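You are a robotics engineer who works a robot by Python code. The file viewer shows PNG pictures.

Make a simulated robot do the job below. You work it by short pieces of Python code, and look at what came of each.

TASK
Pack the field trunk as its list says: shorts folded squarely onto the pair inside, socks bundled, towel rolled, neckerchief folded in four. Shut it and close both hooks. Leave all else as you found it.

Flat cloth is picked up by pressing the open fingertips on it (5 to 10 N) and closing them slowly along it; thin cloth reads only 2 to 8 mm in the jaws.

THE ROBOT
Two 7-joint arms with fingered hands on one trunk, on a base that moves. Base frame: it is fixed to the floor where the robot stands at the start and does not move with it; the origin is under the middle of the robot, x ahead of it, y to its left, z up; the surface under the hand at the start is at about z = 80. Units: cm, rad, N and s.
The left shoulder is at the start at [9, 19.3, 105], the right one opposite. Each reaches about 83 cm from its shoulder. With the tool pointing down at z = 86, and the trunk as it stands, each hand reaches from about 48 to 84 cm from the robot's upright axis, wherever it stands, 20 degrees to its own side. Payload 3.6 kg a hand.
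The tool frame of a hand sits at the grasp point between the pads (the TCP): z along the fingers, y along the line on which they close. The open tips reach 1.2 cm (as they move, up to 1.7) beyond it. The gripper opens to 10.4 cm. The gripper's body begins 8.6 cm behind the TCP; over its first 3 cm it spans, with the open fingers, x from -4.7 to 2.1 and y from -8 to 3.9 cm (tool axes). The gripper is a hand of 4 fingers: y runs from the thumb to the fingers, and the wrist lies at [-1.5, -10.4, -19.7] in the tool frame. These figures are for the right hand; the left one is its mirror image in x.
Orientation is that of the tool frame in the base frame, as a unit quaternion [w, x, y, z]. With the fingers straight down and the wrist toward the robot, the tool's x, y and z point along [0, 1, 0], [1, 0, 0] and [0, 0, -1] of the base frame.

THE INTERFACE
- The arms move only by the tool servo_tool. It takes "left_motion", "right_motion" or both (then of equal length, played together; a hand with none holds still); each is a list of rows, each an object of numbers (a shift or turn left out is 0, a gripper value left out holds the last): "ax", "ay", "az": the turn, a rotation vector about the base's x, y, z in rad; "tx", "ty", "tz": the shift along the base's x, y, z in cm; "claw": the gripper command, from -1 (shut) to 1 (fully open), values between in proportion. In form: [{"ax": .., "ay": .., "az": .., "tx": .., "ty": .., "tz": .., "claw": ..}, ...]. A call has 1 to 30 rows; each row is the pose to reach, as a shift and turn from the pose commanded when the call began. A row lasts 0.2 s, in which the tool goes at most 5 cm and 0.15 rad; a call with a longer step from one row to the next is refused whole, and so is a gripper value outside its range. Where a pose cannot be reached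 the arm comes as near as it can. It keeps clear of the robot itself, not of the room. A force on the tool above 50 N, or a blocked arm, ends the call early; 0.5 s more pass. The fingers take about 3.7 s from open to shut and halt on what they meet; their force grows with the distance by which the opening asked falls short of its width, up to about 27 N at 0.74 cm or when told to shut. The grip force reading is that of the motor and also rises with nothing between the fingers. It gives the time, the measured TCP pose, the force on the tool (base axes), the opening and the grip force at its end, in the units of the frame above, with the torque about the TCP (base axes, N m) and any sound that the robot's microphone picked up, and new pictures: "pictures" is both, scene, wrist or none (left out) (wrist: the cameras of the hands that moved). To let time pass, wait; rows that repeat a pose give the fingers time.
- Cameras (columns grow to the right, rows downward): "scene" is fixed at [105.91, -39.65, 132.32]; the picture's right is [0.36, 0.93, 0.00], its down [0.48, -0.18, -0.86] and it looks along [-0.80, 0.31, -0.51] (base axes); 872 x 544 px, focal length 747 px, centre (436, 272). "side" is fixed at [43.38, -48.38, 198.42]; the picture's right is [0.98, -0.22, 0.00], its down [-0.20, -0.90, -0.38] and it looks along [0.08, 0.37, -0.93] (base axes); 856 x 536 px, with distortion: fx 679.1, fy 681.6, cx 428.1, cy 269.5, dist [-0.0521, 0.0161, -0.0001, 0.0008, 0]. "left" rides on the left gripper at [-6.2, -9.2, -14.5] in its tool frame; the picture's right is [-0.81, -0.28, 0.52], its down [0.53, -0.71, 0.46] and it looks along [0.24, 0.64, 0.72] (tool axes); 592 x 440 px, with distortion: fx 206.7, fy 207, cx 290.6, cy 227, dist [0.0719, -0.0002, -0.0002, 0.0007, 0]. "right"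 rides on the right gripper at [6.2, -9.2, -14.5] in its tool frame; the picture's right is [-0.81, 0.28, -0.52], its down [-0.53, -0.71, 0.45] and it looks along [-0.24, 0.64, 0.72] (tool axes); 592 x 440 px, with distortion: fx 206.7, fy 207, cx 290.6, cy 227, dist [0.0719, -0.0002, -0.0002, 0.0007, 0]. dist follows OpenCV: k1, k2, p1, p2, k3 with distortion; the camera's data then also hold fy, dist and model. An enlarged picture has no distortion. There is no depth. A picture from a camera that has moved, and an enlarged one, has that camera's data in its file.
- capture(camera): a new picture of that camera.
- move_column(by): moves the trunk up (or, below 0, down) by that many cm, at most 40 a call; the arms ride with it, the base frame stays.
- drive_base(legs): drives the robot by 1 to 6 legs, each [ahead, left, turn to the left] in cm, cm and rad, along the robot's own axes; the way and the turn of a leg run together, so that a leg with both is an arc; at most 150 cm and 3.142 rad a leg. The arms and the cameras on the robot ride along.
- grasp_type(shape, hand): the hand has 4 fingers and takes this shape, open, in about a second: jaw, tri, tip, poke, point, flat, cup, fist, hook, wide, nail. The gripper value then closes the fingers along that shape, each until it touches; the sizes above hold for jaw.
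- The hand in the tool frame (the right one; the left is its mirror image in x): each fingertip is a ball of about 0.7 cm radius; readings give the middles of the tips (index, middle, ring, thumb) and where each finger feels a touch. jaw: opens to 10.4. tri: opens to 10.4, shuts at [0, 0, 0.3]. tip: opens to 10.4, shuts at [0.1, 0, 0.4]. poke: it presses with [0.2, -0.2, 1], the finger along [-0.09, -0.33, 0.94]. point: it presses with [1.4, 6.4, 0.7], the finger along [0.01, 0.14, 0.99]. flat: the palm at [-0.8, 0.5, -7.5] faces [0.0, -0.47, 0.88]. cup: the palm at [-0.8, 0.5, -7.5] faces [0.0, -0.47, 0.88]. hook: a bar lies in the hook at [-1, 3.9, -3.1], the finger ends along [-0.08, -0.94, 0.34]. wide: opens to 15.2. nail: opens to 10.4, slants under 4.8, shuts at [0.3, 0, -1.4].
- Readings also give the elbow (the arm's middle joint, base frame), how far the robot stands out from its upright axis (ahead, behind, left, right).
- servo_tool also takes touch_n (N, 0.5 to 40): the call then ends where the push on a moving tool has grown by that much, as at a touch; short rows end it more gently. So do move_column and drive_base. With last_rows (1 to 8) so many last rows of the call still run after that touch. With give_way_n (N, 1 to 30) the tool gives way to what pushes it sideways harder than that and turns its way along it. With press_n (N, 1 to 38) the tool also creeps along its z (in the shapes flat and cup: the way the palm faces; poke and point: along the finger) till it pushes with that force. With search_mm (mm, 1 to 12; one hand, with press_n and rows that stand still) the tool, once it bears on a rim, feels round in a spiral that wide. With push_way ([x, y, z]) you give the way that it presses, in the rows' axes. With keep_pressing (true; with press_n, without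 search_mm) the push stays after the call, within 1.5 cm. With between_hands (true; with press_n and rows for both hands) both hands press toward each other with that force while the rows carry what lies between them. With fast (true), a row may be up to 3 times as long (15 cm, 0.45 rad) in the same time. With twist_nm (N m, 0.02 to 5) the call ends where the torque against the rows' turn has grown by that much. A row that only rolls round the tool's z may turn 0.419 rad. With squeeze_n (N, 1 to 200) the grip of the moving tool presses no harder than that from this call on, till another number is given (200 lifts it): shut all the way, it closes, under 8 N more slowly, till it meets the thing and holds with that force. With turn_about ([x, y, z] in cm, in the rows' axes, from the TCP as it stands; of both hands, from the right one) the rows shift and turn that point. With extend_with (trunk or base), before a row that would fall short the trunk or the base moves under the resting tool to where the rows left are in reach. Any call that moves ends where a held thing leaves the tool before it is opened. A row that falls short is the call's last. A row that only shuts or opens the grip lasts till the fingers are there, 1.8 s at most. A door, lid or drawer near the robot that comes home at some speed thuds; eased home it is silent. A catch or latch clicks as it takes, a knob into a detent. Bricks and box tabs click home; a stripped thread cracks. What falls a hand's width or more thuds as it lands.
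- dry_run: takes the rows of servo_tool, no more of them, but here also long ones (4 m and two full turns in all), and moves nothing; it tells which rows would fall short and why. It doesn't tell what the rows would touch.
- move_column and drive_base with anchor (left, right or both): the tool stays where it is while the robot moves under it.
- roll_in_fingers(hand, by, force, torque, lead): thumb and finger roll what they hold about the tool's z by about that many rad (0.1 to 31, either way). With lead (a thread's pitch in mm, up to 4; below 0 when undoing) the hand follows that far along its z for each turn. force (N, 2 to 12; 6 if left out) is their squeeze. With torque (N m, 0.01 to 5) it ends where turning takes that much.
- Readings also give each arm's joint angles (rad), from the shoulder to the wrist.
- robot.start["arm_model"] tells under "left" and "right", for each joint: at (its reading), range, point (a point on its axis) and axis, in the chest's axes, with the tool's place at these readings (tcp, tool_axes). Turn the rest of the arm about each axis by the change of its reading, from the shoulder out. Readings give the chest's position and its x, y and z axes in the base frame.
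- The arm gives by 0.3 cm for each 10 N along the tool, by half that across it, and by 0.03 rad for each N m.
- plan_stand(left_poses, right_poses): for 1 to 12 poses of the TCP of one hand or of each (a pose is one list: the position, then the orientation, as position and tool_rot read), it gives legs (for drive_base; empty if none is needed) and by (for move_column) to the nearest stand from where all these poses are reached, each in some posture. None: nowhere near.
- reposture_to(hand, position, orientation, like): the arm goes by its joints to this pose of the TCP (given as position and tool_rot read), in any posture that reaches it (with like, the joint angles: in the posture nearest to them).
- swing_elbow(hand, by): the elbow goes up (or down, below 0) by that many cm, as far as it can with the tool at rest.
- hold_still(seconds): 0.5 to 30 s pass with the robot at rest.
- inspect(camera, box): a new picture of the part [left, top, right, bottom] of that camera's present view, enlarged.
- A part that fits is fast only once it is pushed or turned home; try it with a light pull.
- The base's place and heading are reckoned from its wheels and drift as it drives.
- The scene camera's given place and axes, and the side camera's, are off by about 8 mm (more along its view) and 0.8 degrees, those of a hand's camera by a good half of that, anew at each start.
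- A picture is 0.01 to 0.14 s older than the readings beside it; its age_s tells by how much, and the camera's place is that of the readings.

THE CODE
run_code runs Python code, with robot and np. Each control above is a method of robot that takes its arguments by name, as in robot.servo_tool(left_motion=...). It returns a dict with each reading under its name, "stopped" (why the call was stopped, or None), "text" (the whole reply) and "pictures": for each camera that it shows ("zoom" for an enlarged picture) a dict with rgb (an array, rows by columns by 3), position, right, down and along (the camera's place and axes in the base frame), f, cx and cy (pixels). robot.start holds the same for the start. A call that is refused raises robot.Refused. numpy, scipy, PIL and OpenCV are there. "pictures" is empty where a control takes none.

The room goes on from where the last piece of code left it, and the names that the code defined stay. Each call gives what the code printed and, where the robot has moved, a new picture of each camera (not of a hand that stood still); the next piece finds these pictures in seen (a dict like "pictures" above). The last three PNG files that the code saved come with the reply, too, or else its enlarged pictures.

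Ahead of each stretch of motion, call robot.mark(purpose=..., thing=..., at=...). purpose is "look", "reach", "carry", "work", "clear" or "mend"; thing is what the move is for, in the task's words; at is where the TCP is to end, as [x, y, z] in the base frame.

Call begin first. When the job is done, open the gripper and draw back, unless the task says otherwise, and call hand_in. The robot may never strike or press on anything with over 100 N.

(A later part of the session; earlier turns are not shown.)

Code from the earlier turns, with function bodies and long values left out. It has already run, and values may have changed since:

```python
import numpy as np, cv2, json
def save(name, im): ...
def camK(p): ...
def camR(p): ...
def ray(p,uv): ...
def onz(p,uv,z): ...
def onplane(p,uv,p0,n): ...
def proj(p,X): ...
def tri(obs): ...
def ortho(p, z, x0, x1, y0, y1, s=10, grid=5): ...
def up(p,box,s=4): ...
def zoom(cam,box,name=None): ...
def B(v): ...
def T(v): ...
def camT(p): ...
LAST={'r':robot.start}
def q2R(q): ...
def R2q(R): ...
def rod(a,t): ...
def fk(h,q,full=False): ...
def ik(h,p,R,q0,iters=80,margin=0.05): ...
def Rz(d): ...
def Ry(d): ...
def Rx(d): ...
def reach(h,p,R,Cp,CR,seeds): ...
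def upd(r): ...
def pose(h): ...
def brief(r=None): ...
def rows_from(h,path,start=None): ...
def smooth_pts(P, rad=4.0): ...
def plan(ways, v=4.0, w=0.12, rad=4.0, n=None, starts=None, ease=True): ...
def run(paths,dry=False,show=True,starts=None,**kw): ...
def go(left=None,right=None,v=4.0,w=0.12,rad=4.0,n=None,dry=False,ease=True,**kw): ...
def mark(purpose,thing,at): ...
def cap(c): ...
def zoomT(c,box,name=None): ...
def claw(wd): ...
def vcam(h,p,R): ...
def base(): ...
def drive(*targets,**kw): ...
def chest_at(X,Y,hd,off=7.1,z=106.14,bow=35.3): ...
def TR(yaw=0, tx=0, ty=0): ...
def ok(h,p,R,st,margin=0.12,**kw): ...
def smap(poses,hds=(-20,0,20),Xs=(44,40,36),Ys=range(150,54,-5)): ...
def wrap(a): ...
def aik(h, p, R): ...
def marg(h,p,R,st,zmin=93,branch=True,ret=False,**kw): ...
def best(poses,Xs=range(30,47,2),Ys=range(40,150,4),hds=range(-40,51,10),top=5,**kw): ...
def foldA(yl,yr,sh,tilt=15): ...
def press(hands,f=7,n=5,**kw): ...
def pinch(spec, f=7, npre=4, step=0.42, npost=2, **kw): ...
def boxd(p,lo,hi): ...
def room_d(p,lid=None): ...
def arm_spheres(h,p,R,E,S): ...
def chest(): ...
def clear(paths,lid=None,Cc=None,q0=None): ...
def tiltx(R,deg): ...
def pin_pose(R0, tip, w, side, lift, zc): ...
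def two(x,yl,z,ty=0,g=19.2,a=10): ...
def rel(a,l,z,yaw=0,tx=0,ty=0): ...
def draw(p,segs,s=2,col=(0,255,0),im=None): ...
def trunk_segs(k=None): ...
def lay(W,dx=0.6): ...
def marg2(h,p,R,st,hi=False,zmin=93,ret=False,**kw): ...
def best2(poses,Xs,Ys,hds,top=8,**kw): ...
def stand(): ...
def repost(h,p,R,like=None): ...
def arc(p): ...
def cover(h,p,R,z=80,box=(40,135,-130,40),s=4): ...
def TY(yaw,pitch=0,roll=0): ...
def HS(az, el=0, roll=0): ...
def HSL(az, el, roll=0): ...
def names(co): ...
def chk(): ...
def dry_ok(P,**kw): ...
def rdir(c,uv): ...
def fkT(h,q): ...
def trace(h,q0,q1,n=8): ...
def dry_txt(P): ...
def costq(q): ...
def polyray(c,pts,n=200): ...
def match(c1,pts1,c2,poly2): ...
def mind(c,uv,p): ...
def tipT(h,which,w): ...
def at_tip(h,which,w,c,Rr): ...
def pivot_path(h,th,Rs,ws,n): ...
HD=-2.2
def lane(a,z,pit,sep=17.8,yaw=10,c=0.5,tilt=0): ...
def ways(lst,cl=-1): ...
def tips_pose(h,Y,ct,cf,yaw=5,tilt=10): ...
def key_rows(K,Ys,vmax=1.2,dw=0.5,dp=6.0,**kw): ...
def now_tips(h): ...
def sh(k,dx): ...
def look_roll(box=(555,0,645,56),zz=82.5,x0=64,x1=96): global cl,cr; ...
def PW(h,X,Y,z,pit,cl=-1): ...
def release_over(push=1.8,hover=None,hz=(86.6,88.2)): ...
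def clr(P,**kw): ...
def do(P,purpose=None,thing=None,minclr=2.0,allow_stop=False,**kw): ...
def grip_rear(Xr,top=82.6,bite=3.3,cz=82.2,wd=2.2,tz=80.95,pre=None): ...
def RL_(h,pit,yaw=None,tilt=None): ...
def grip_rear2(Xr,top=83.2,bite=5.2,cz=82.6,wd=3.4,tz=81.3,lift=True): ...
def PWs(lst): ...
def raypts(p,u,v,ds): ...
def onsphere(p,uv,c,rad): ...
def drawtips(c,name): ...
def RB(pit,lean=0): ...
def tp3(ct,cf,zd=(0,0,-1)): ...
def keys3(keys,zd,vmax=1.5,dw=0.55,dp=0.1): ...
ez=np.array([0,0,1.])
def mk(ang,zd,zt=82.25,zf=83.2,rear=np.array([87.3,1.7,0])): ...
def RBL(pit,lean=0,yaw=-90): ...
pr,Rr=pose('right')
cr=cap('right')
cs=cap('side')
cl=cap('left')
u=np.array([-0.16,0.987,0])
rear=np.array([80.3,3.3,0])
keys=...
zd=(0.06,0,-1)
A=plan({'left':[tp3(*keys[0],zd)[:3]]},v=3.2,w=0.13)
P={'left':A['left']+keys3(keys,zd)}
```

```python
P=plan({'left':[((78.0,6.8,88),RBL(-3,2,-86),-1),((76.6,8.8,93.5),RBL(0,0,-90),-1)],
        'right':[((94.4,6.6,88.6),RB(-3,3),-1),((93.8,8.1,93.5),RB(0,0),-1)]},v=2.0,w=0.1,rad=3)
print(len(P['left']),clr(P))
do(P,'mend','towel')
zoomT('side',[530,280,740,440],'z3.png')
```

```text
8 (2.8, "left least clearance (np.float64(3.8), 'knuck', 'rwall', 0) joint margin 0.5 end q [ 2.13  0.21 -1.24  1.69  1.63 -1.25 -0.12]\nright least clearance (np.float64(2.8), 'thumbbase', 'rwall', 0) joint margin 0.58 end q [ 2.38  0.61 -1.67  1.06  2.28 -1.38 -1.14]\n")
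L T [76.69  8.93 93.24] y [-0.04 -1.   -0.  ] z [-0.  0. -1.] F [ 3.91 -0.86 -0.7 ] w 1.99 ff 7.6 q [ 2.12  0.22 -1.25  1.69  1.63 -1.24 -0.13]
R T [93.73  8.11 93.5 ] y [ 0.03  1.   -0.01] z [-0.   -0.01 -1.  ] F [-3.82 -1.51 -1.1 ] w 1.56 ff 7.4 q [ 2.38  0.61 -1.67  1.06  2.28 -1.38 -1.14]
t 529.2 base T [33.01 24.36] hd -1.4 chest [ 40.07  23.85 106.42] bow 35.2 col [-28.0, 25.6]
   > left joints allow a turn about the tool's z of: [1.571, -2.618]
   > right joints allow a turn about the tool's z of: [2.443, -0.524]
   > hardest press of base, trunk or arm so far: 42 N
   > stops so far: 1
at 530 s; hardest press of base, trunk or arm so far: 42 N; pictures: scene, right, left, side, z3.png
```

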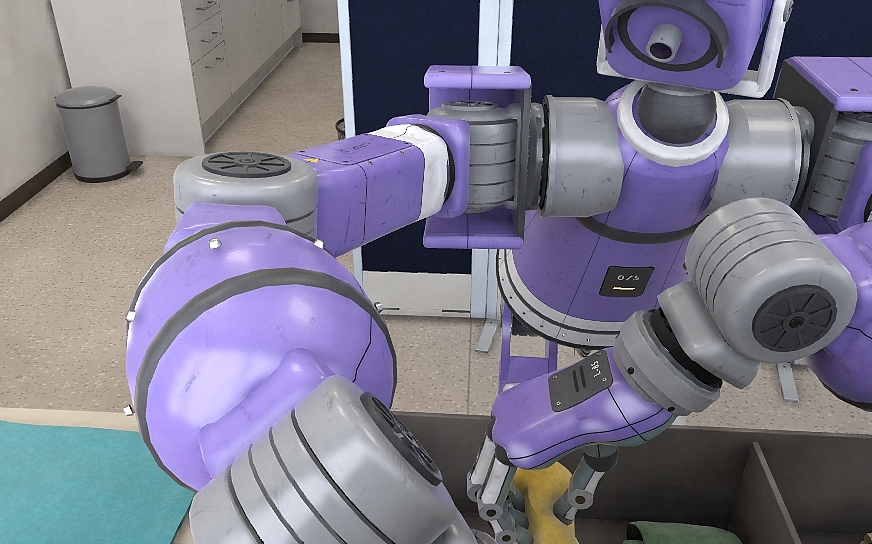

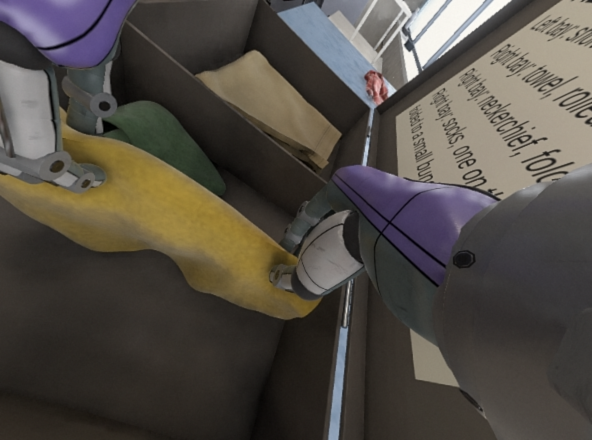

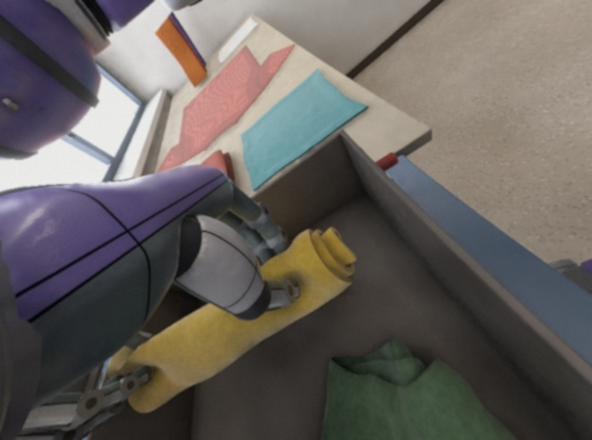

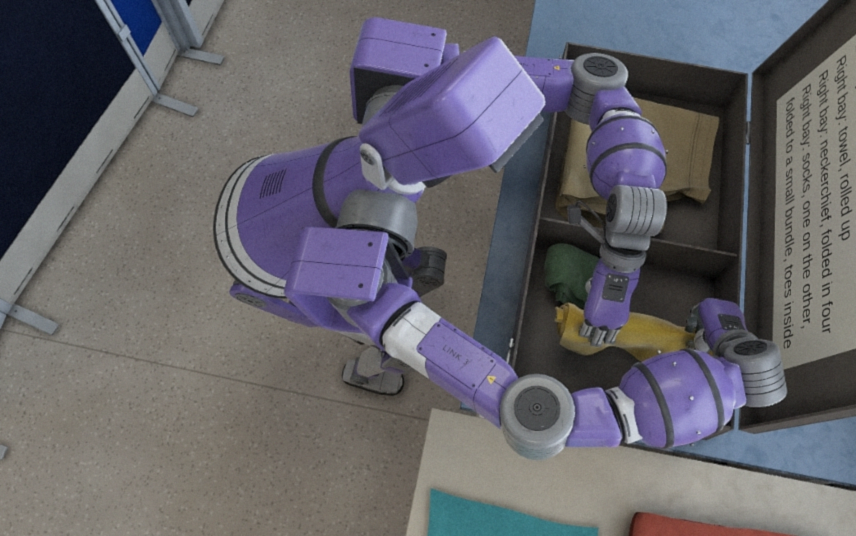

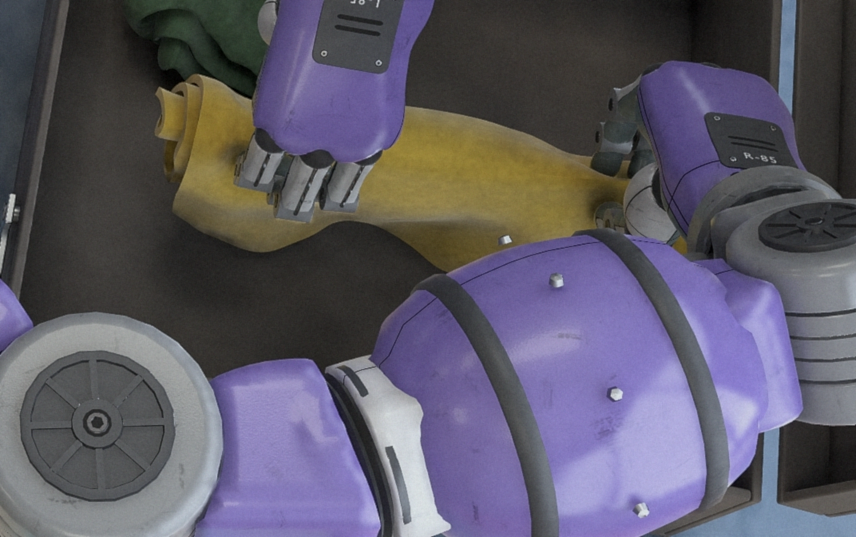

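```python
def two(lst):
    return {'left':[((77.0,Y+0.35,z),RBL(0.75*a,0),-1) for Y,z,a in lst],'right':[((93.4,Y-0.3,z),RB(-a,0),-1) for Y,z,a in lst]}
P=plan(two([(9.3,91.2,-4),(7.0,89.8,2),(3.6,86.9,16),(2.2,84.9,27)]),v=1.3,w=0.08,rad=1.5)
print(len(P['left']),clr(P))
do(P,'carry','towel',minclr=1.5)
zoomT('side',[530,280,740,440],'z3.png')
```

```text
12 (-2.2, "left least clearance (np.float64(-2.2), 'elbow', 'front', 11) joint margin 0.59 end q [ 1.8   0.22 -1.28  1.68  1.46 -0.83 -0.29]\nright least clearance (np.float64(2.3), 'thumbbase', 'rwall', 11) joint margin 0.57 end q [ 2.39  0.55 -1.9   1.13  1.97 -1.36 -1.05]\n")
Traceback (most recent call last):
  File "code211", line 5, in <module>
    do(P,'carry','towel',minclr=1.5)
    ~~^^^^^^^^^^^^^^^^^^^^^^^^^^^^^^
  File "code177", line 17, in do
    assert m>=minclr, t
           ^^^^^^^^^
AssertionError: left least clearance (np.float64(-2.2), 'elbow', 'front', 11) joint margin 0.59 end q [ 1.8   0.22 -1.28  1.68  1.46 -0.83 -0.29]
right least clearance (np.float64(2.3), 'thumbbase', 'rwall', 11) joint margin 0.57 end q [ 2.39  0.55 -1.9   1.13  1.97 -1.36 -1.05]
at 530 s; hardest press of base, trunk or arm so far: 42 N; pictures: scene, side
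```

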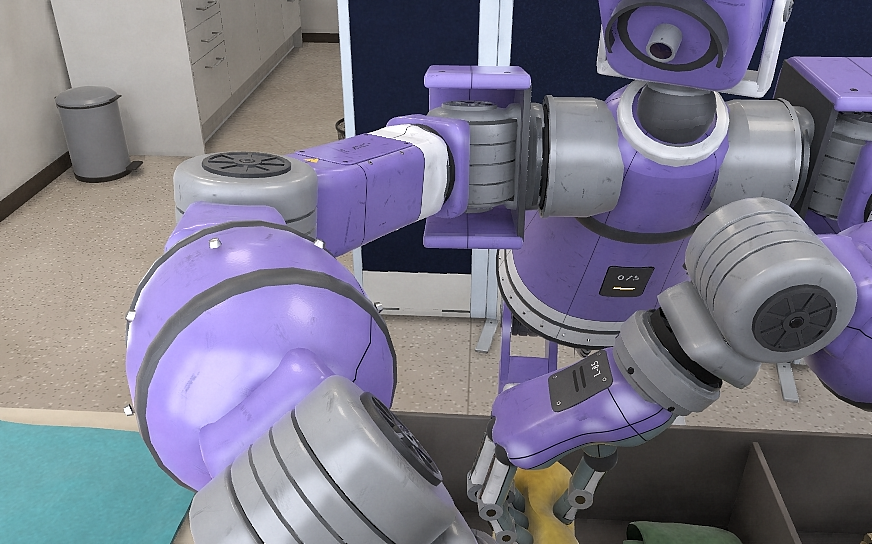

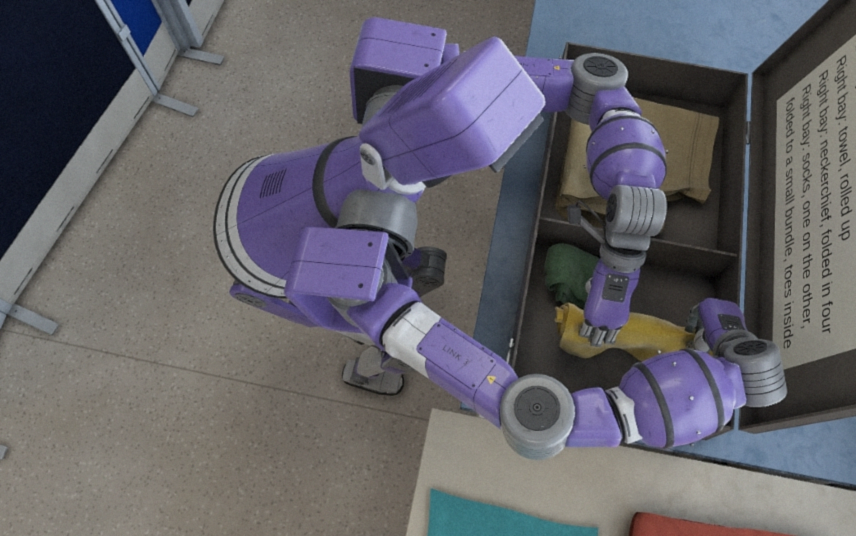

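```python
print({k:np.round(T(v),1) for k,v in LAST['r'].items() if 'elbow' in k})
def two(lst,kl=0.3,lean=0):
    return {'left':[((77.0,Y+0.35,z),RBL(kl*a,lean*min(1,max(a,0)/16)),-1) for Y,z,a in lst],'right':[((93.4,Y-0.3,z),RB(-a,0),-1) for Y,z,a in lst]}
WL=[(9.3,91.2,-4),(7.0,89.8,2),(3.6,86.9,16),(2.2,84.9,27)]
for kl in (0.0,0.2,0.35):
    for lean in (-6,0,6):
        P=plan(two(WL,kl,lean),v=1.3,w=0.08,rad=1.5); print(kl,lean,clr({'left':P['left']})[1].strip())
```

```text
{'left_elbow': array([ 73.3,  46.3, 104.2]), 'right_elbow': array([ 67.7, -11.5, 110.3])}
0.0 -6 left least clearance (np.float64(1.2), 'knuck', 'rwall', 11) joint margin 0.43 end q [ 1.99  0.03 -1.35  1.43  1.58 -1.14 -0.22]
0.0 0 left least clearance (np.float64(1.2), 'knuck', 'rwall', 11) joint margin 0.45 end q [ 2.    0.05 -1.38  1.52  1.48 -1.11 -0.16]
0.0 6 left least clearance (np.float64(1.3), 'knuck', 'rwall', 11) joint margin 0.47 end q [ 2.02  0.06 -1.41  1.61  1.36 -1.08 -0.09]
0.2 -6 left least clearance (np.float64(1.5), 'elbow', 'front', 11) joint margin 0.48 end q [ 1.94  0.08 -1.32  1.49  1.57 -1.07 -0.23]
0.2 0 left least clearance (np.float64(1.9), 'elbow', 'front', 11) joint margin 0.5 end q [ 1.95  0.1  -1.35  1.58  1.46 -1.03 -0.18]
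0.2 6 left least clearance (np.float64(2.0), 'knuck', 'rwall', 11) joint margin 0.52 end q [ 1.97  0.12 -1.38  1.66  1.34 -1.   -0.12]
0.35 -6 left least clearance (np.float64(0.5), 'elbow', 'front', 11) joint margin 0.52 end q [ 1.9   0.12 -1.3   1.53  1.56 -1.02 -0.25]
0.35 0 left least clearance (np.float64(0.9), 'elbow', 'front', 11) joint margin 0.54 end q [ 1.91  0.14 -1.33  1.61  1.45 -0.98 -0.2 ]
0.35 6 left least clearance (np.float64(1.2), 'elbow', 'front', 11) joint margin 0.56 end q [ 1.93  0.15 -1.36  1.69  1.33 -0.94 -0.14]
at 530 s; hardest press of base, trunk or arm so far: 42 N; pictures: none, as the robot has not moved
```

```python
mark('carry','towel',(77,2.5,84.9))
r=upd(robot.swing_elbow(hand='left',by=6)); brief(r)
print({k:np.round(T(v),1) for k,v in LAST['r'].items() if 'elbow' in k})
P=plan(two(WL,0.4,3),v=1.3,w=0.08,rad=1.5); m,t=clr(P); print(t)
if m>=2:
    do(P,'carry','towel')
    print({k:np.round(T(v),1) for k,v in LAST['r'].items() if 'elbow' in k})
zoomT('side',[530,280,740,440],'z3.png')
```

```text
L T [76.7   8.88 93.27] y [-0.04 -1.   -0.  ] z [-0.  0. -1.] F [ 4.1  -0.56 -0.9 ] w 1.99 ff 8.0 q [ 2.34  0.26 -1.5   1.69  1.83 -1.03 -0.16]
R T [93.74  8.12 93.5 ] y [ 0.03  1.   -0.01] z [-0.   -0.01 -1.  ] F [-3.63 -1.21 -1.1 ] w 1.44 ff 8.1 q [ 2.39  0.6  -1.66  1.06  2.28 -1.39 -1.13]
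t 531.1 base T [33.02 24.37] hd -1.4 chest [ 40.15  23.85 106.09] bow 35.4 col [-28.0, 25.6]
   > hardest press of base, trunk or arm so far: 42 N
   > stops so far: 1
{'left_elbow': array([ 72.9,  47.4, 109.9]), 'right_elbow': array([ 67.7, -11.5, 110.1])}
left least clearance (np.float64(2.7), 'knuck', 'rwall', 11) joint margin 0.58 end q [ 2.14  0.18 -1.6   1.67  1.58 -0.71 -0.15]
right least clearance (np.float64(2.3), 'thumbbase', 'rwall', 11) joint margin 0.56 end q [ 2.4   0.55 -1.89  1.14  1.97 -1.37 -1.04]

L T [76.93  2.52 84.88] y [-0.05 -0.98  0.19] z [ 0.05 -0.19 -0.98] F [ 0.21 -0.46 -0.2 ] w 1.99 ff 7.8 q [ 2.13  0.18 -1.59  1.67  1.57 -0.7  -0.14]
R T [93.51  1.91 84.95] y [ 0.04  0.89 -0.45] z [-0.02 -0.45 -0.89] F [ 0.32 -0.95  0.9 ] w 1.32 ff 8.1 q [ 2.38  0.55 -1.88  1.13  1.96 -1.36 -1.04]
t 534.3 base T [33.02 24.37] hd -1.4 chest [ 40.09  23.86 106.34] bow 35.2 col [-28.0, 25.6]
   > left joints allow a turn about the tool's z of: [1.396, -2.443]
   > right joints allow a turn about the tool's z of: [1.047, -0.698]
   > hardest press of base, trunk or arm so far: 42 N
   > stops so far: 1
{'left_elbow': array([ 73.4,  45.1, 103.3]), 'right_elbow': array([ 68.5, -10.2, 109.8])}
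at 534 s; hardest press of base, trunk or arm so far: 42 N; pictures: scene, right, left, side, z3.png
```

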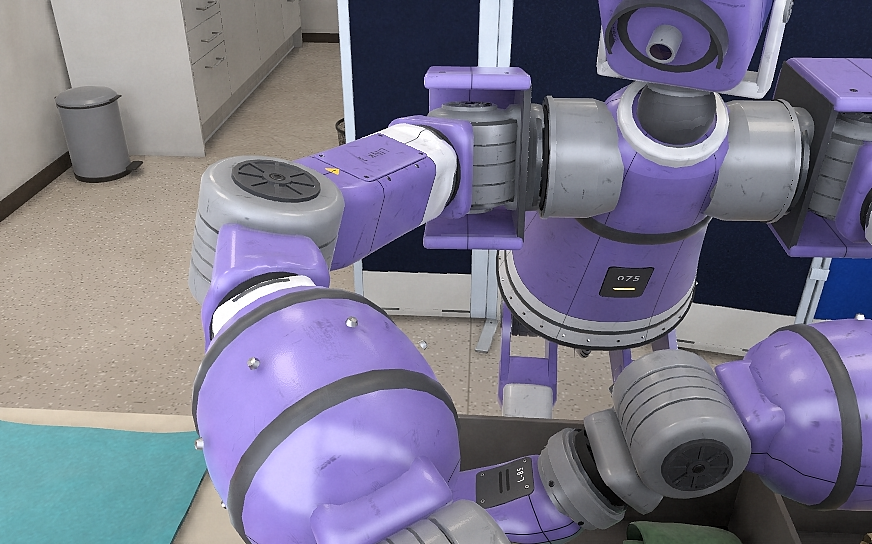

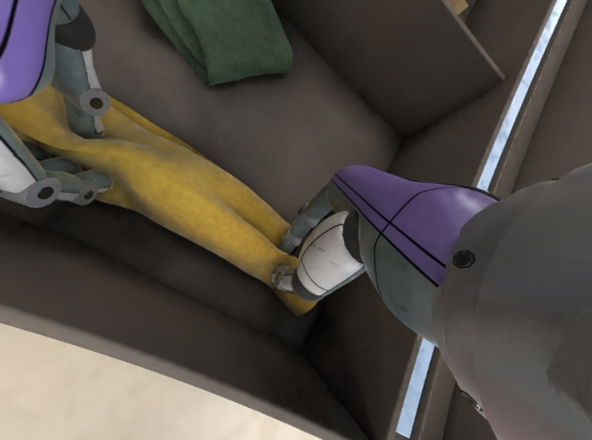

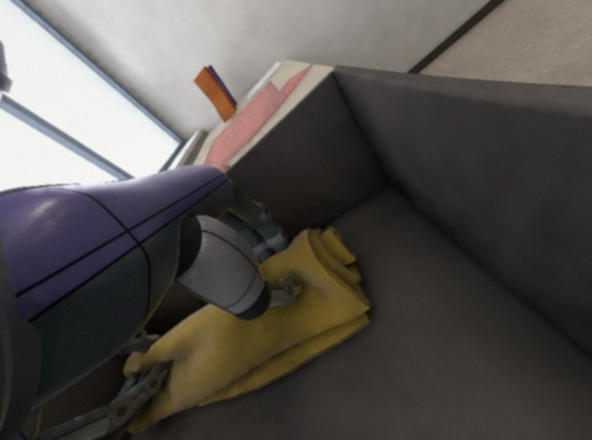

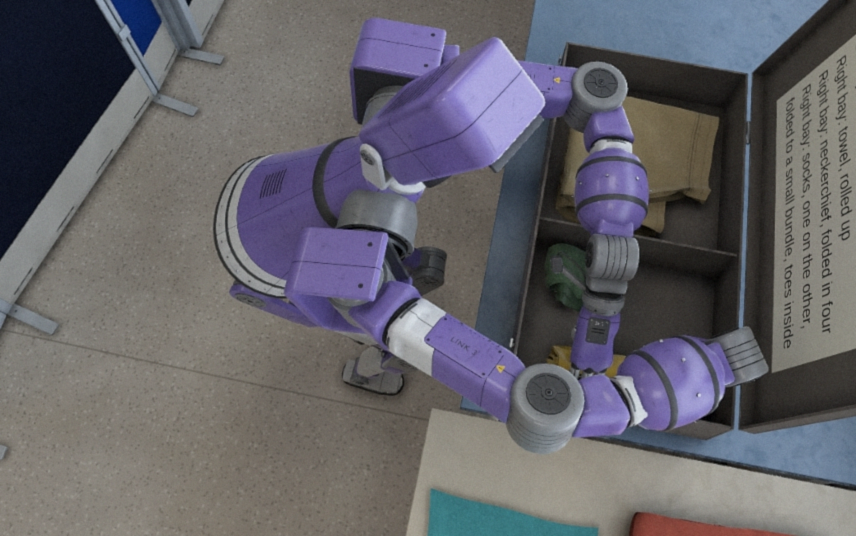

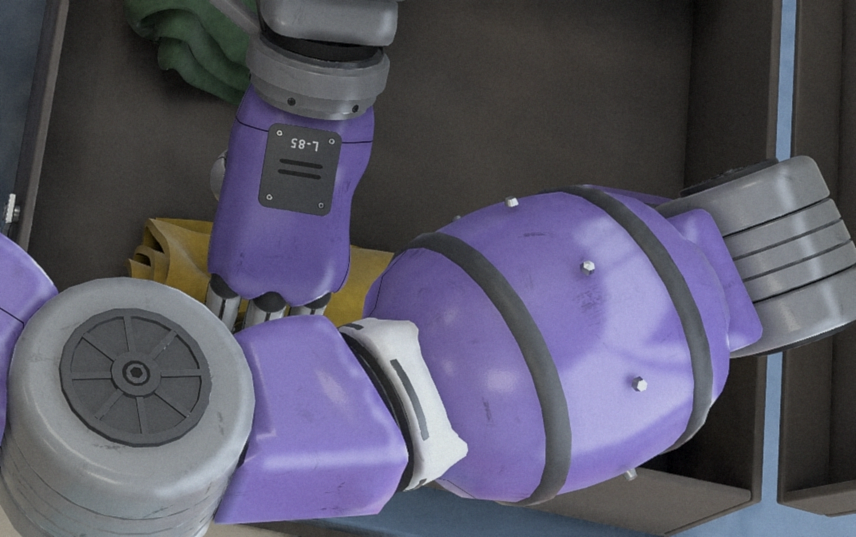

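```python
cr=cap('right'); cs=cap('side'); cl=cap('left')
save('o1.png',np.hstack([ortho(cl,81.5,64,105,-8,22,s=16),ortho(cr,81.5,64,105,-8,22,s=16)]))
zoomT('left',[230,190,410,370],'z1.png')
```

```text
at 534 s; hardest press of base, trunk or arm so far: 42 N; pictures: o1.png, z1.png
```

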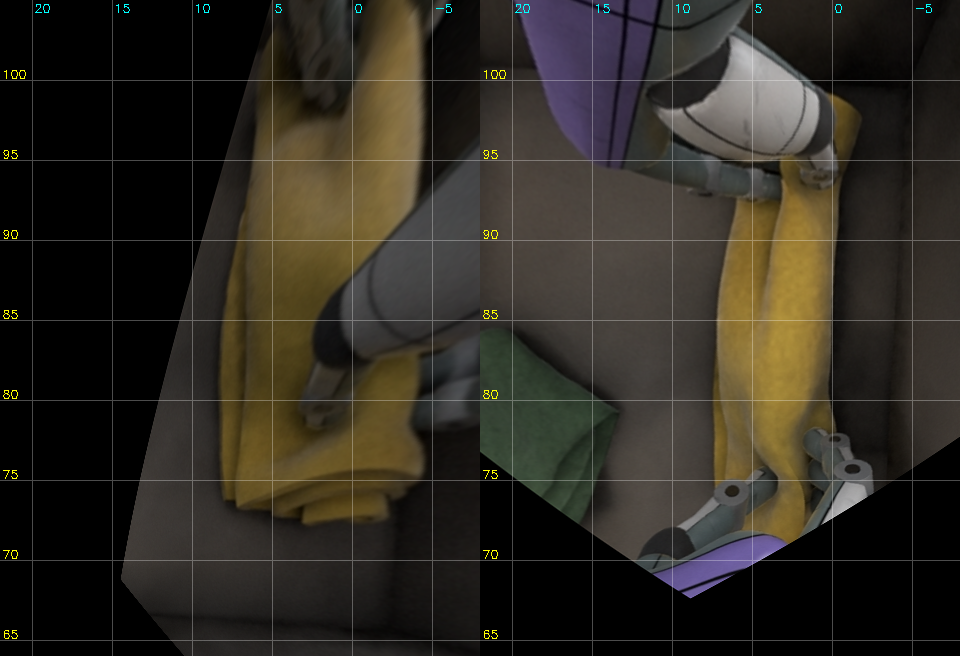

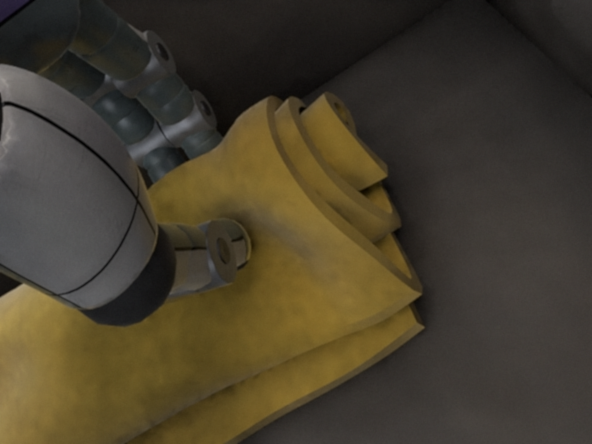

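```python
P={}
for h in ('left','right'):
    p,Rr=pose(h); w=LAST['r'][h+'_gripper_width']; P[h]=[]
    for s in np.linspace(0,1,9)[1:]:
        P[h].append((p+np.array([0,1.5*s,0.3*s]),Rr,claw(w+0.3+(5.4-w-0.3)*s)))
st={h:P[h][-1][:2] for h in P}
A=plan({'left':[((77,5.0,91),RBL(8,3),claw(5.4)),((78,14,99),RBL(5,6,-75),claw(5.4)),((81,30,101),Rz(HD)@TY(-40,18),claw(5.4))],
        'right':[((93,4.0,91),RB(-22,0),claw(5.4)),((90,4,98),RB(-10,5),claw(5.4)),((85,4,101),Rz(HD)@Ry(-15)@TY(50,0),claw(5.4))]},v=4,w=0.12,rad=3,starts=st)
for h in P: P[h]+=A[h]
print(len(P['left']),clr(P))
do(P,'clear','towel')
cr=cap('right'); cs=cap('side'); cl=cap('left')
save('o1.png',np.hstack([ortho(cr,82.5,64,105,-8,28,s=16),ortho(cs,82.5,64,105,-4,32,s=16)]))
```

```text
21 (2.5, "left least clearance (np.float64(2.9), 'knuck', 'rwall', 0) joint margin 0.22 end q [ 2.5   1.06 -1.49  2.29  1.35 -0.93  0.71]\nright least clearance (np.float64(2.5), 'thumbbase', 'rwall', 0) joint margin 0.22 end q [ 2.74  1.18 -1.78  2.03  1.72 -0.94 -0.03]\n")
L T [ 81.01  29.99 100.98] y [ 0.71 -0.64  0.31] z [ 0.23 -0.2  -0.95] F [-0.2  -0.53 -0.5 ] w 5.26 ff 0.0 q [ 2.5   1.05 -1.49  2.29  1.35 -0.94  0.71]
R T [ 85.01   4.   100.94] y [0.65 0.74 0.17] z [ 0.26 -0.01 -0.97] F [ 0.54 -1.18 -0.3 ] w 5.5 ff 0.1 q [ 2.63  1.19 -1.64  2.03  1.69 -0.98 -0.02]
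t 539.1 base T [33.02 24.37] hd -1.4 chest [ 40.11  23.84 106.32] bow 35.2 col [-28.0, 25.6]
   > left joints allow a turn about the tool's z of: [3.491, -2.443]
   > right joints allow a turn about the tool's z of: [2.793, -2.967]
   > hardest press of base, trunk or arm so far: 42 N
   > stops so far: 1
at 539 s; hardest press of base, trunk or arm so far: 42 N; pictures: scene, right, left, side, o1.png
```

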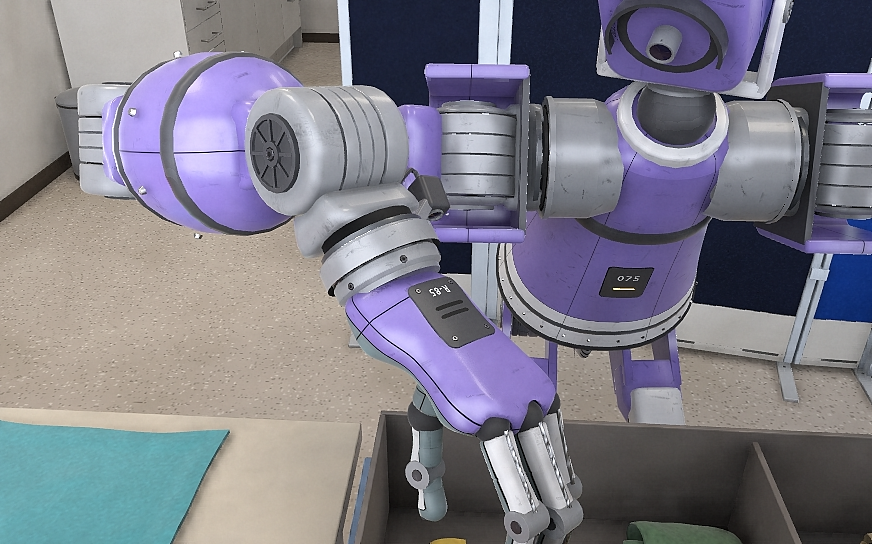

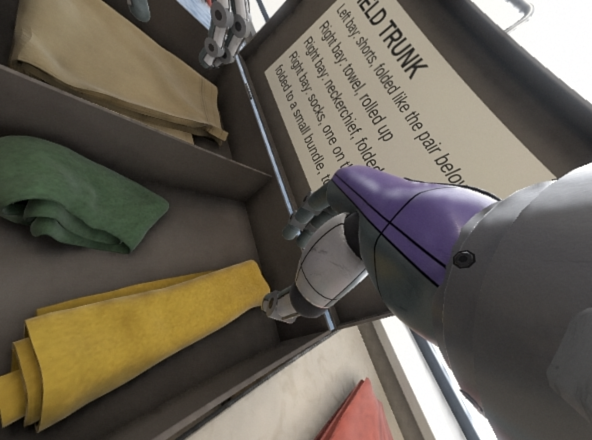

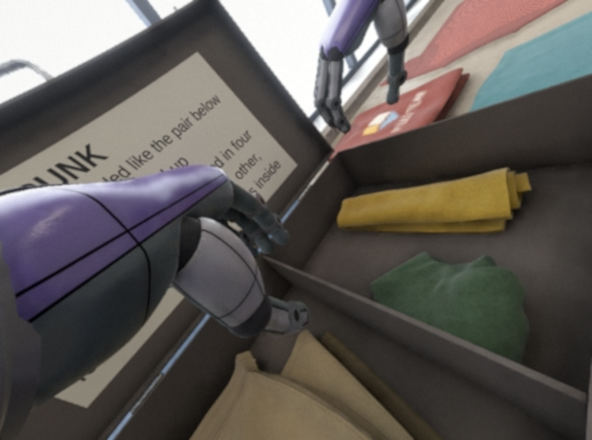

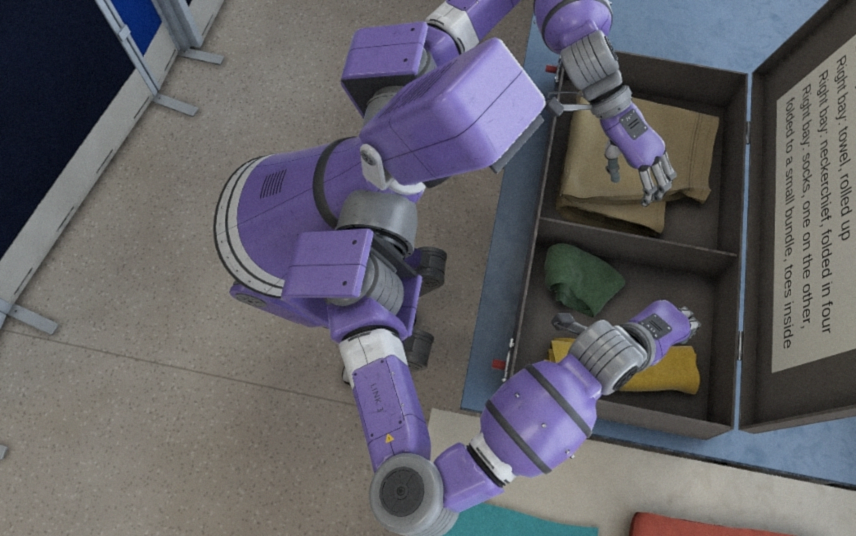

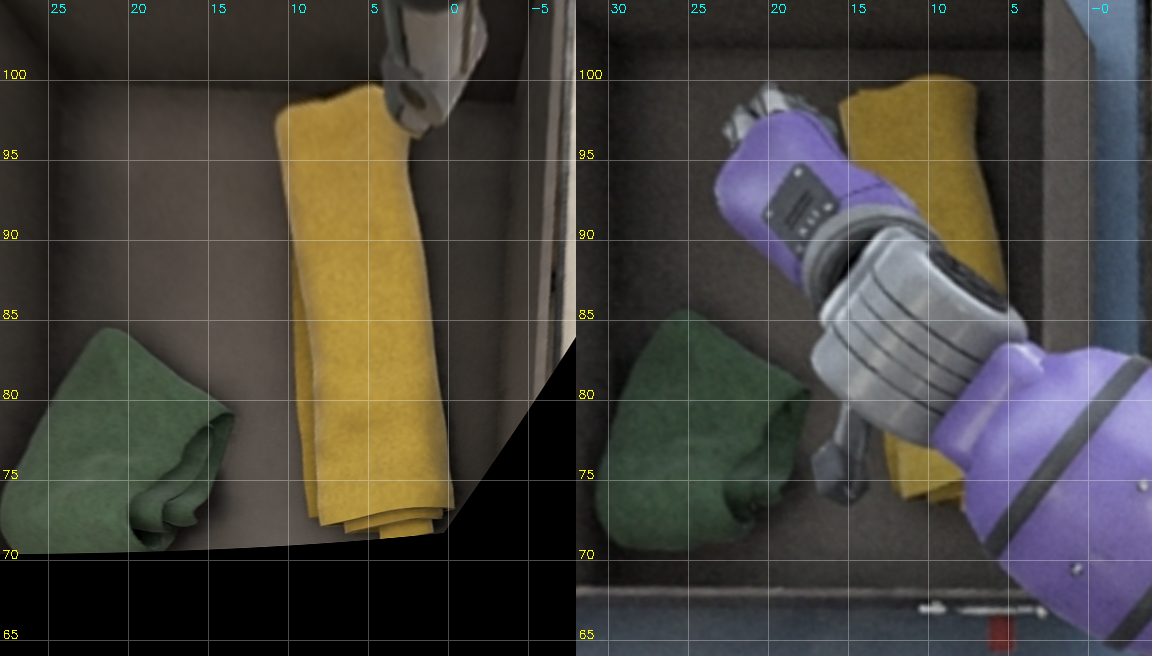

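```python
def fpush(Y,z,X=89.8): 
    return tp3((X-0.28,Y-7.3,z+4.3),(X,Y,z))[:3]
P=plan({'right':[fpush(12.6,90),fpush(12.4,81.75),fpush(5.6,81.75),fpush(8.2,84.0),fpush(9.5,92),((86,6,101),Rz(HD)@Ry(-15)@TY(45,0),claw(6))]},v=2.6,w=0.13,rad=1.0)
print(len(P['right']),clr(P))
```

```text
28 (4.0, "right least clearance (np.float64(4.0), 'thumbbase', 'rwall', 13) joint margin 0.3 end q [ 2.66  1.12 -1.69  2.04  1.58 -0.96  0.18]\n")
at 539 s; hardest press of base, trunk or arm so far: 42 N; pictures: none, as the robot has not moved
```

```python
P=plan({'right':[fpush(12.6,90),fpush(12.4,81.75),fpush(5.6,81.75)]},v=2.4,w=0.13,rad=1.0)
do(P,'carry','towel')
P=plan({'right':[fpush(8.0,83.6),fpush(9.5,93),((88,10,101),Rz(HD)@TY(15,22),claw(6))],
        'left':[((81.5,32,101),Rz(HD)@TY(-34,19),claw(5.5)),((83,35,101),Rz(HD)@TY(-25,20),claw(5.5)),((88,40,101),Rz(HD)@TY(-10,22),claw(6))]},v=4,w=0.13,rad=2.0)
print(len(P['right']),clr(P))
do(P,'clear','towel')
cr=cap('right'); cs=cap('side'); cl=cap('left')
save('o1.png',np.hstack([ortho(cr,82.5,64,105,-8,28,s=16),ortho(cs,82.5,64,105,-4,32,s=16)]))
```

```text
L T [ 81.01  30.01 100.99] y [ 0.71 -0.64  0.31] z [ 0.23 -0.2  -0.95] F [-0.46 -0.43 -0.5 ] w 5.26 ff 0.1 q [ 2.5   1.05 -1.49  2.29  1.35 -0.94  0.71]
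R T [89.63  2.08 84.15] y [ 0.03  0.86 -0.5 ] z [-0.02 -0.5  -0.86] F [ 0.76 -1.19 -0.2 ] w 6.96 ff 0.1 q [ 2.35  0.65 -1.8   1.38  1.82 -1.4  -0.87]
t 542.7 base T [33.02 24.37] hd -1.4 chest [ 40.09  23.85 106.38] bow 35.2 col [-28.0, 25.6]
   > right_touch: [[0.98, 4.45, 1.22], -, -, -]
   > right joints allow a turn about the tool's z of: [3.665, -1.222]
   > hardest press of base, trunk or arm so far: 42 N
   > stops so far: 1
18 (4.1, "right least clearance (np.float64(4.1), 'thumbbase', 'rwall', 0) joint margin 0.3 end q [ 2.64  1.01 -1.72  2.21  0.99 -1.07  1.18]\nleft least clearance (np.float64(13.6), 'elbow', 'front', 0) joint margin 0.18 end q [ 2.49  1.14 -1.54  2.25  1.   -1.14  1.07]\n")
L T [ 87.92  40.06 101.  ] y [ 0.91 -0.2   0.37] z [ 0.36 -0.08 -0.93] F [-0.38 -0.61 -0.2 ] w 5.83 ff 0.0 q [ 2.5   1.15 -1.54  2.25  1.   -1.14  1.07]
R T [ 88.02  10.02 101.02] y [0.91 0.2  0.37] z [ 0.36  0.08 -0.93] F [ 0.05 -1.08 -0.4 ] w 6.07 ff 0.1 q [ 2.59  1.   -1.67  2.21  0.99 -1.1   1.16]
t 546.6 base T [33.02 24.37] hd -1.4 chest [ 40.09  23.86 106.35] bow 35.2 col [-28.0, 25.6]
   > left joints allow a turn about the tool's z of: [3.665, -2.094]
   > right joints allow a turn about the tool's z of: [2.094, -3.665]
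   > hardest press of base, trunk or arm so far: 42 N
   > stops so far: 1
at 547 s; hardest press of base, trunk or arm so far: 42 N; pictures: scene, right, left, side, o1.png
```

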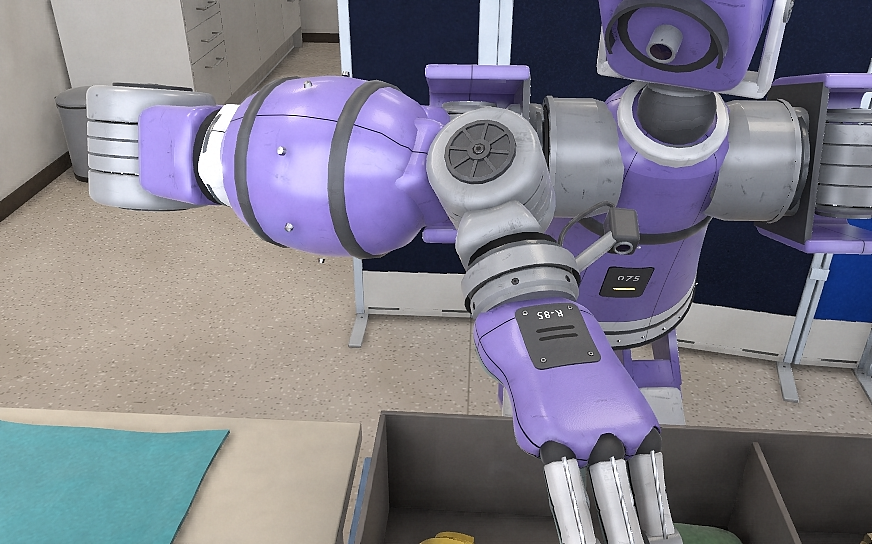

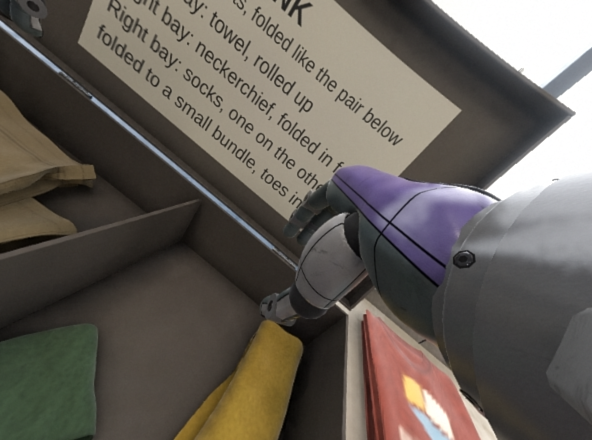

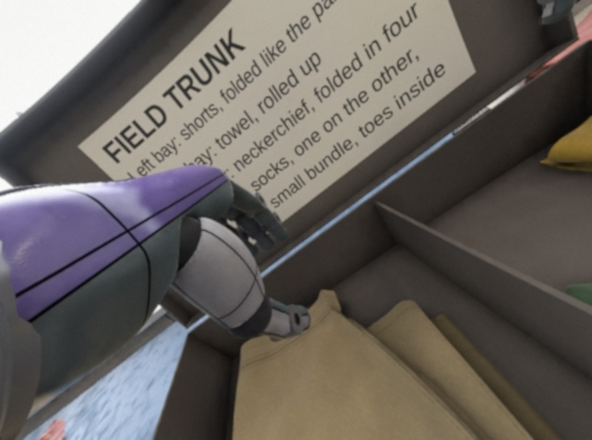

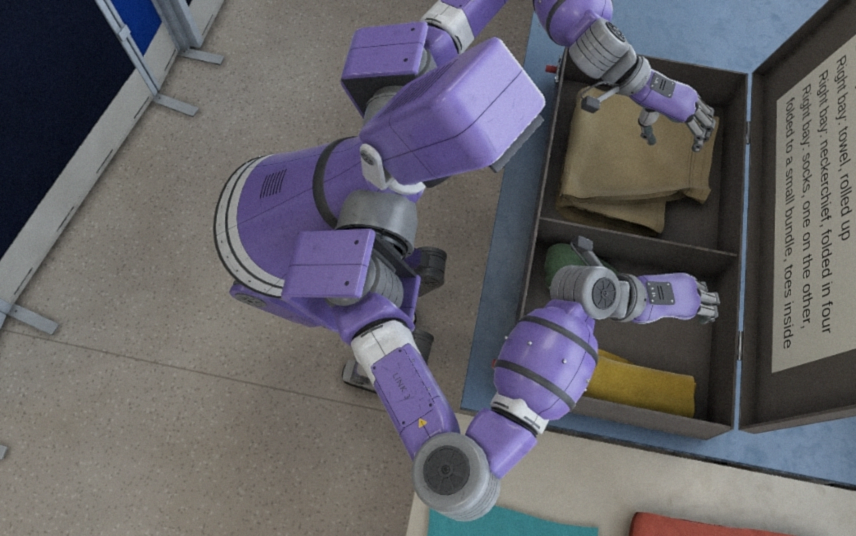

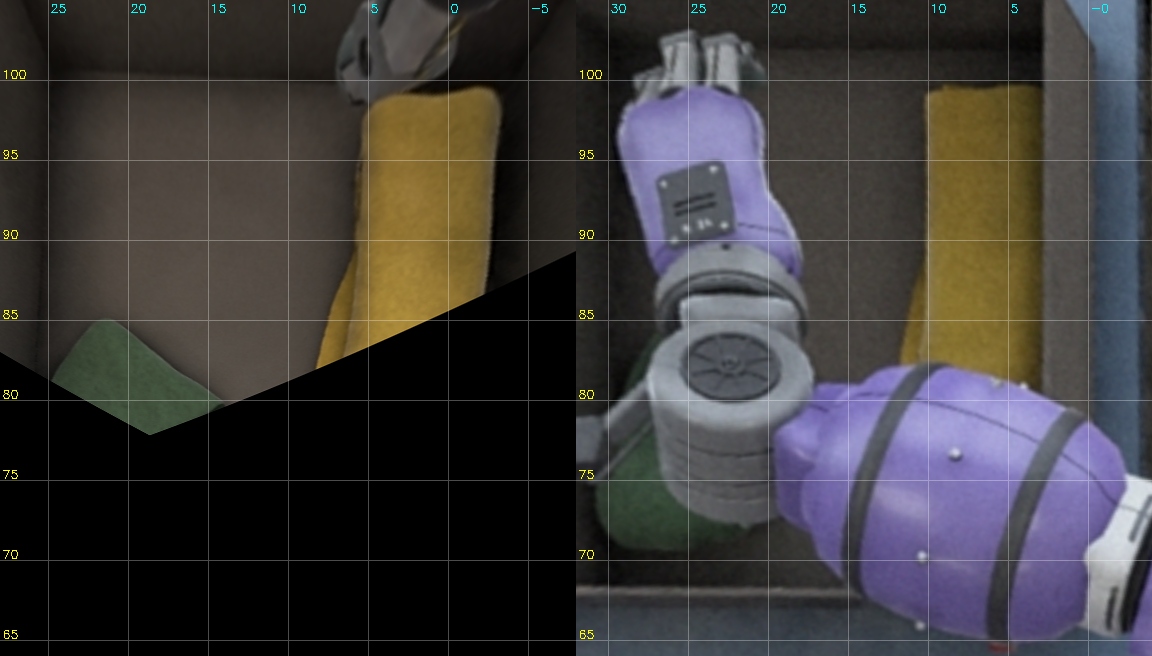

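```python
mark('reach','neckerchief',(97,152,101))
drive((41.3,136,-2.2))
cr=cap('right'); cs=cap('side'); cl=cap('left')
zoomT('side',[490,200,760,440],'z3.png')
save('o1.png',np.hstack([ortho(cl,80.5,90,140,105,165,s=10),ortho(cr,80.5,90,140,105,165,s=10)]))
```

```text
legs [[4.727, 111.839, -0.013]]
L T [ 97.93 150.31 100.99] y [ 0.9  -0.22  0.37] z [ 0.36 -0.09 -0.93] F [-0.3  -0.79 -0.1 ] w 5.83 ff 0.1 q [ 2.5   1.15 -1.54  2.25  1.   -1.14  1.07]
R T [ 97.08 120.32 101.01] y [0.91 0.18 0.37] z [ 0.36  0.07 -0.93] F [-0.03 -0.89 -0.3 ] w 6.07 ff 0.1 q [ 2.59  1.   -1.67  2.21  0.99 -1.1   1.16]
t 556.7 base T [ 42.53 136.24] hd -3.1 chest [ 49.59 135.67 106.35] bow 35.2 col [-28.0, 25.6]
   > hardest press of base, trunk or arm so far: 42 N
   > stops so far: 1
at 557 s; hardest press of base, trunk or arm so far: 42 N; pictures: scene, right, left, side, z3.png, o1.png
```

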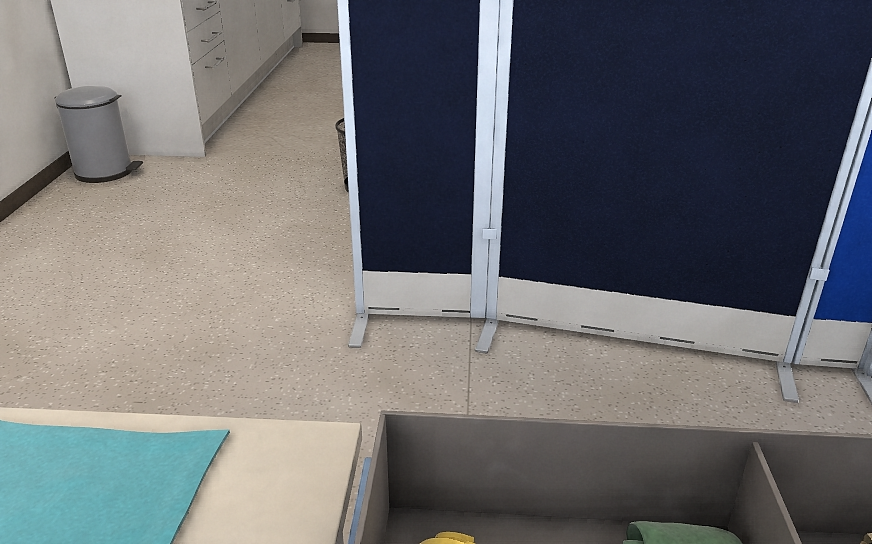

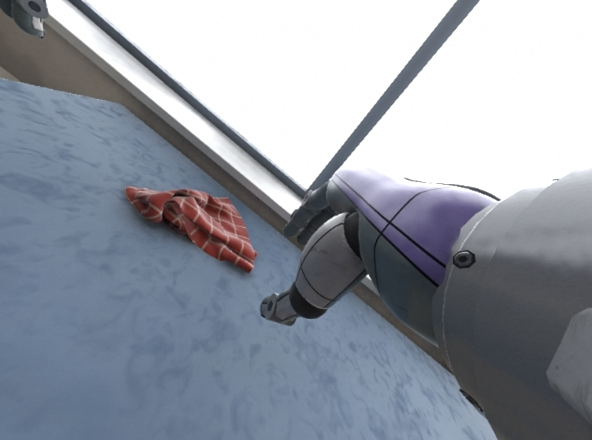

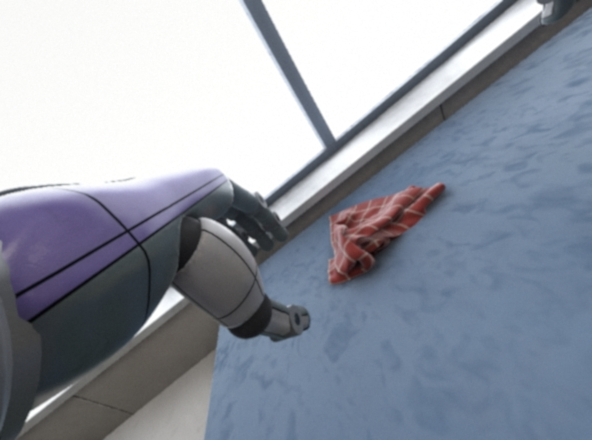

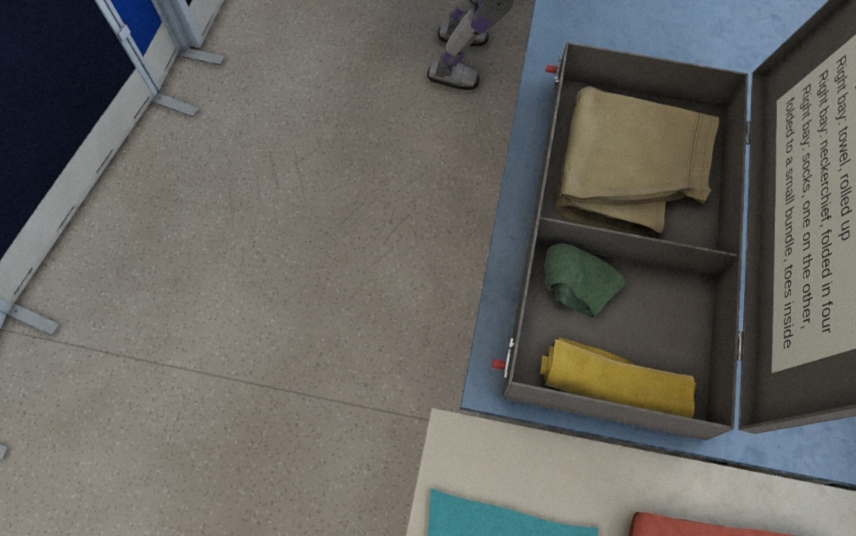

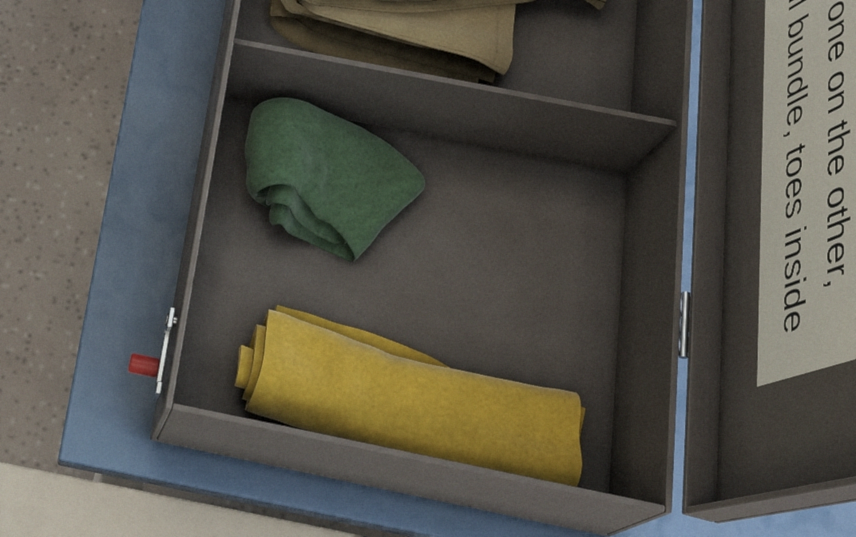

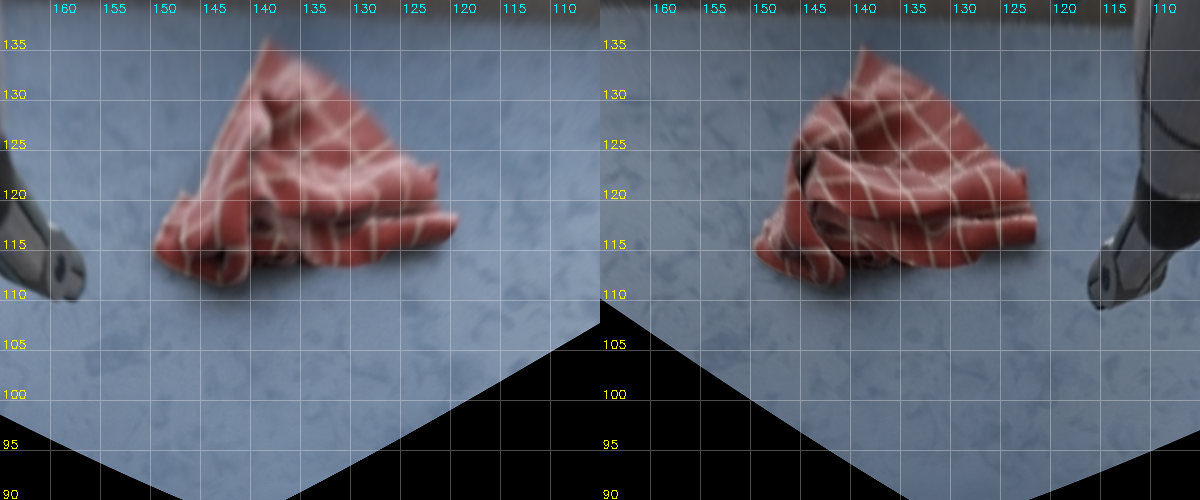

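```python
zr=zoomT('right',[115,170,275,290],'z1.png')
zl=zoomT('left',[310,170,470,290],'z2.png')
print(zr.keys() if hasattr(zr,'keys') else type(zr))
```

```text
dict_keys(['position', 'right', 'down', 'along', 'f', 'cx', 'cy', 'age_s', 'rgb'])
at 557 s; hardest press of base, trunk or arm so far: 42 N; pictures: z1.png, z2.png
```

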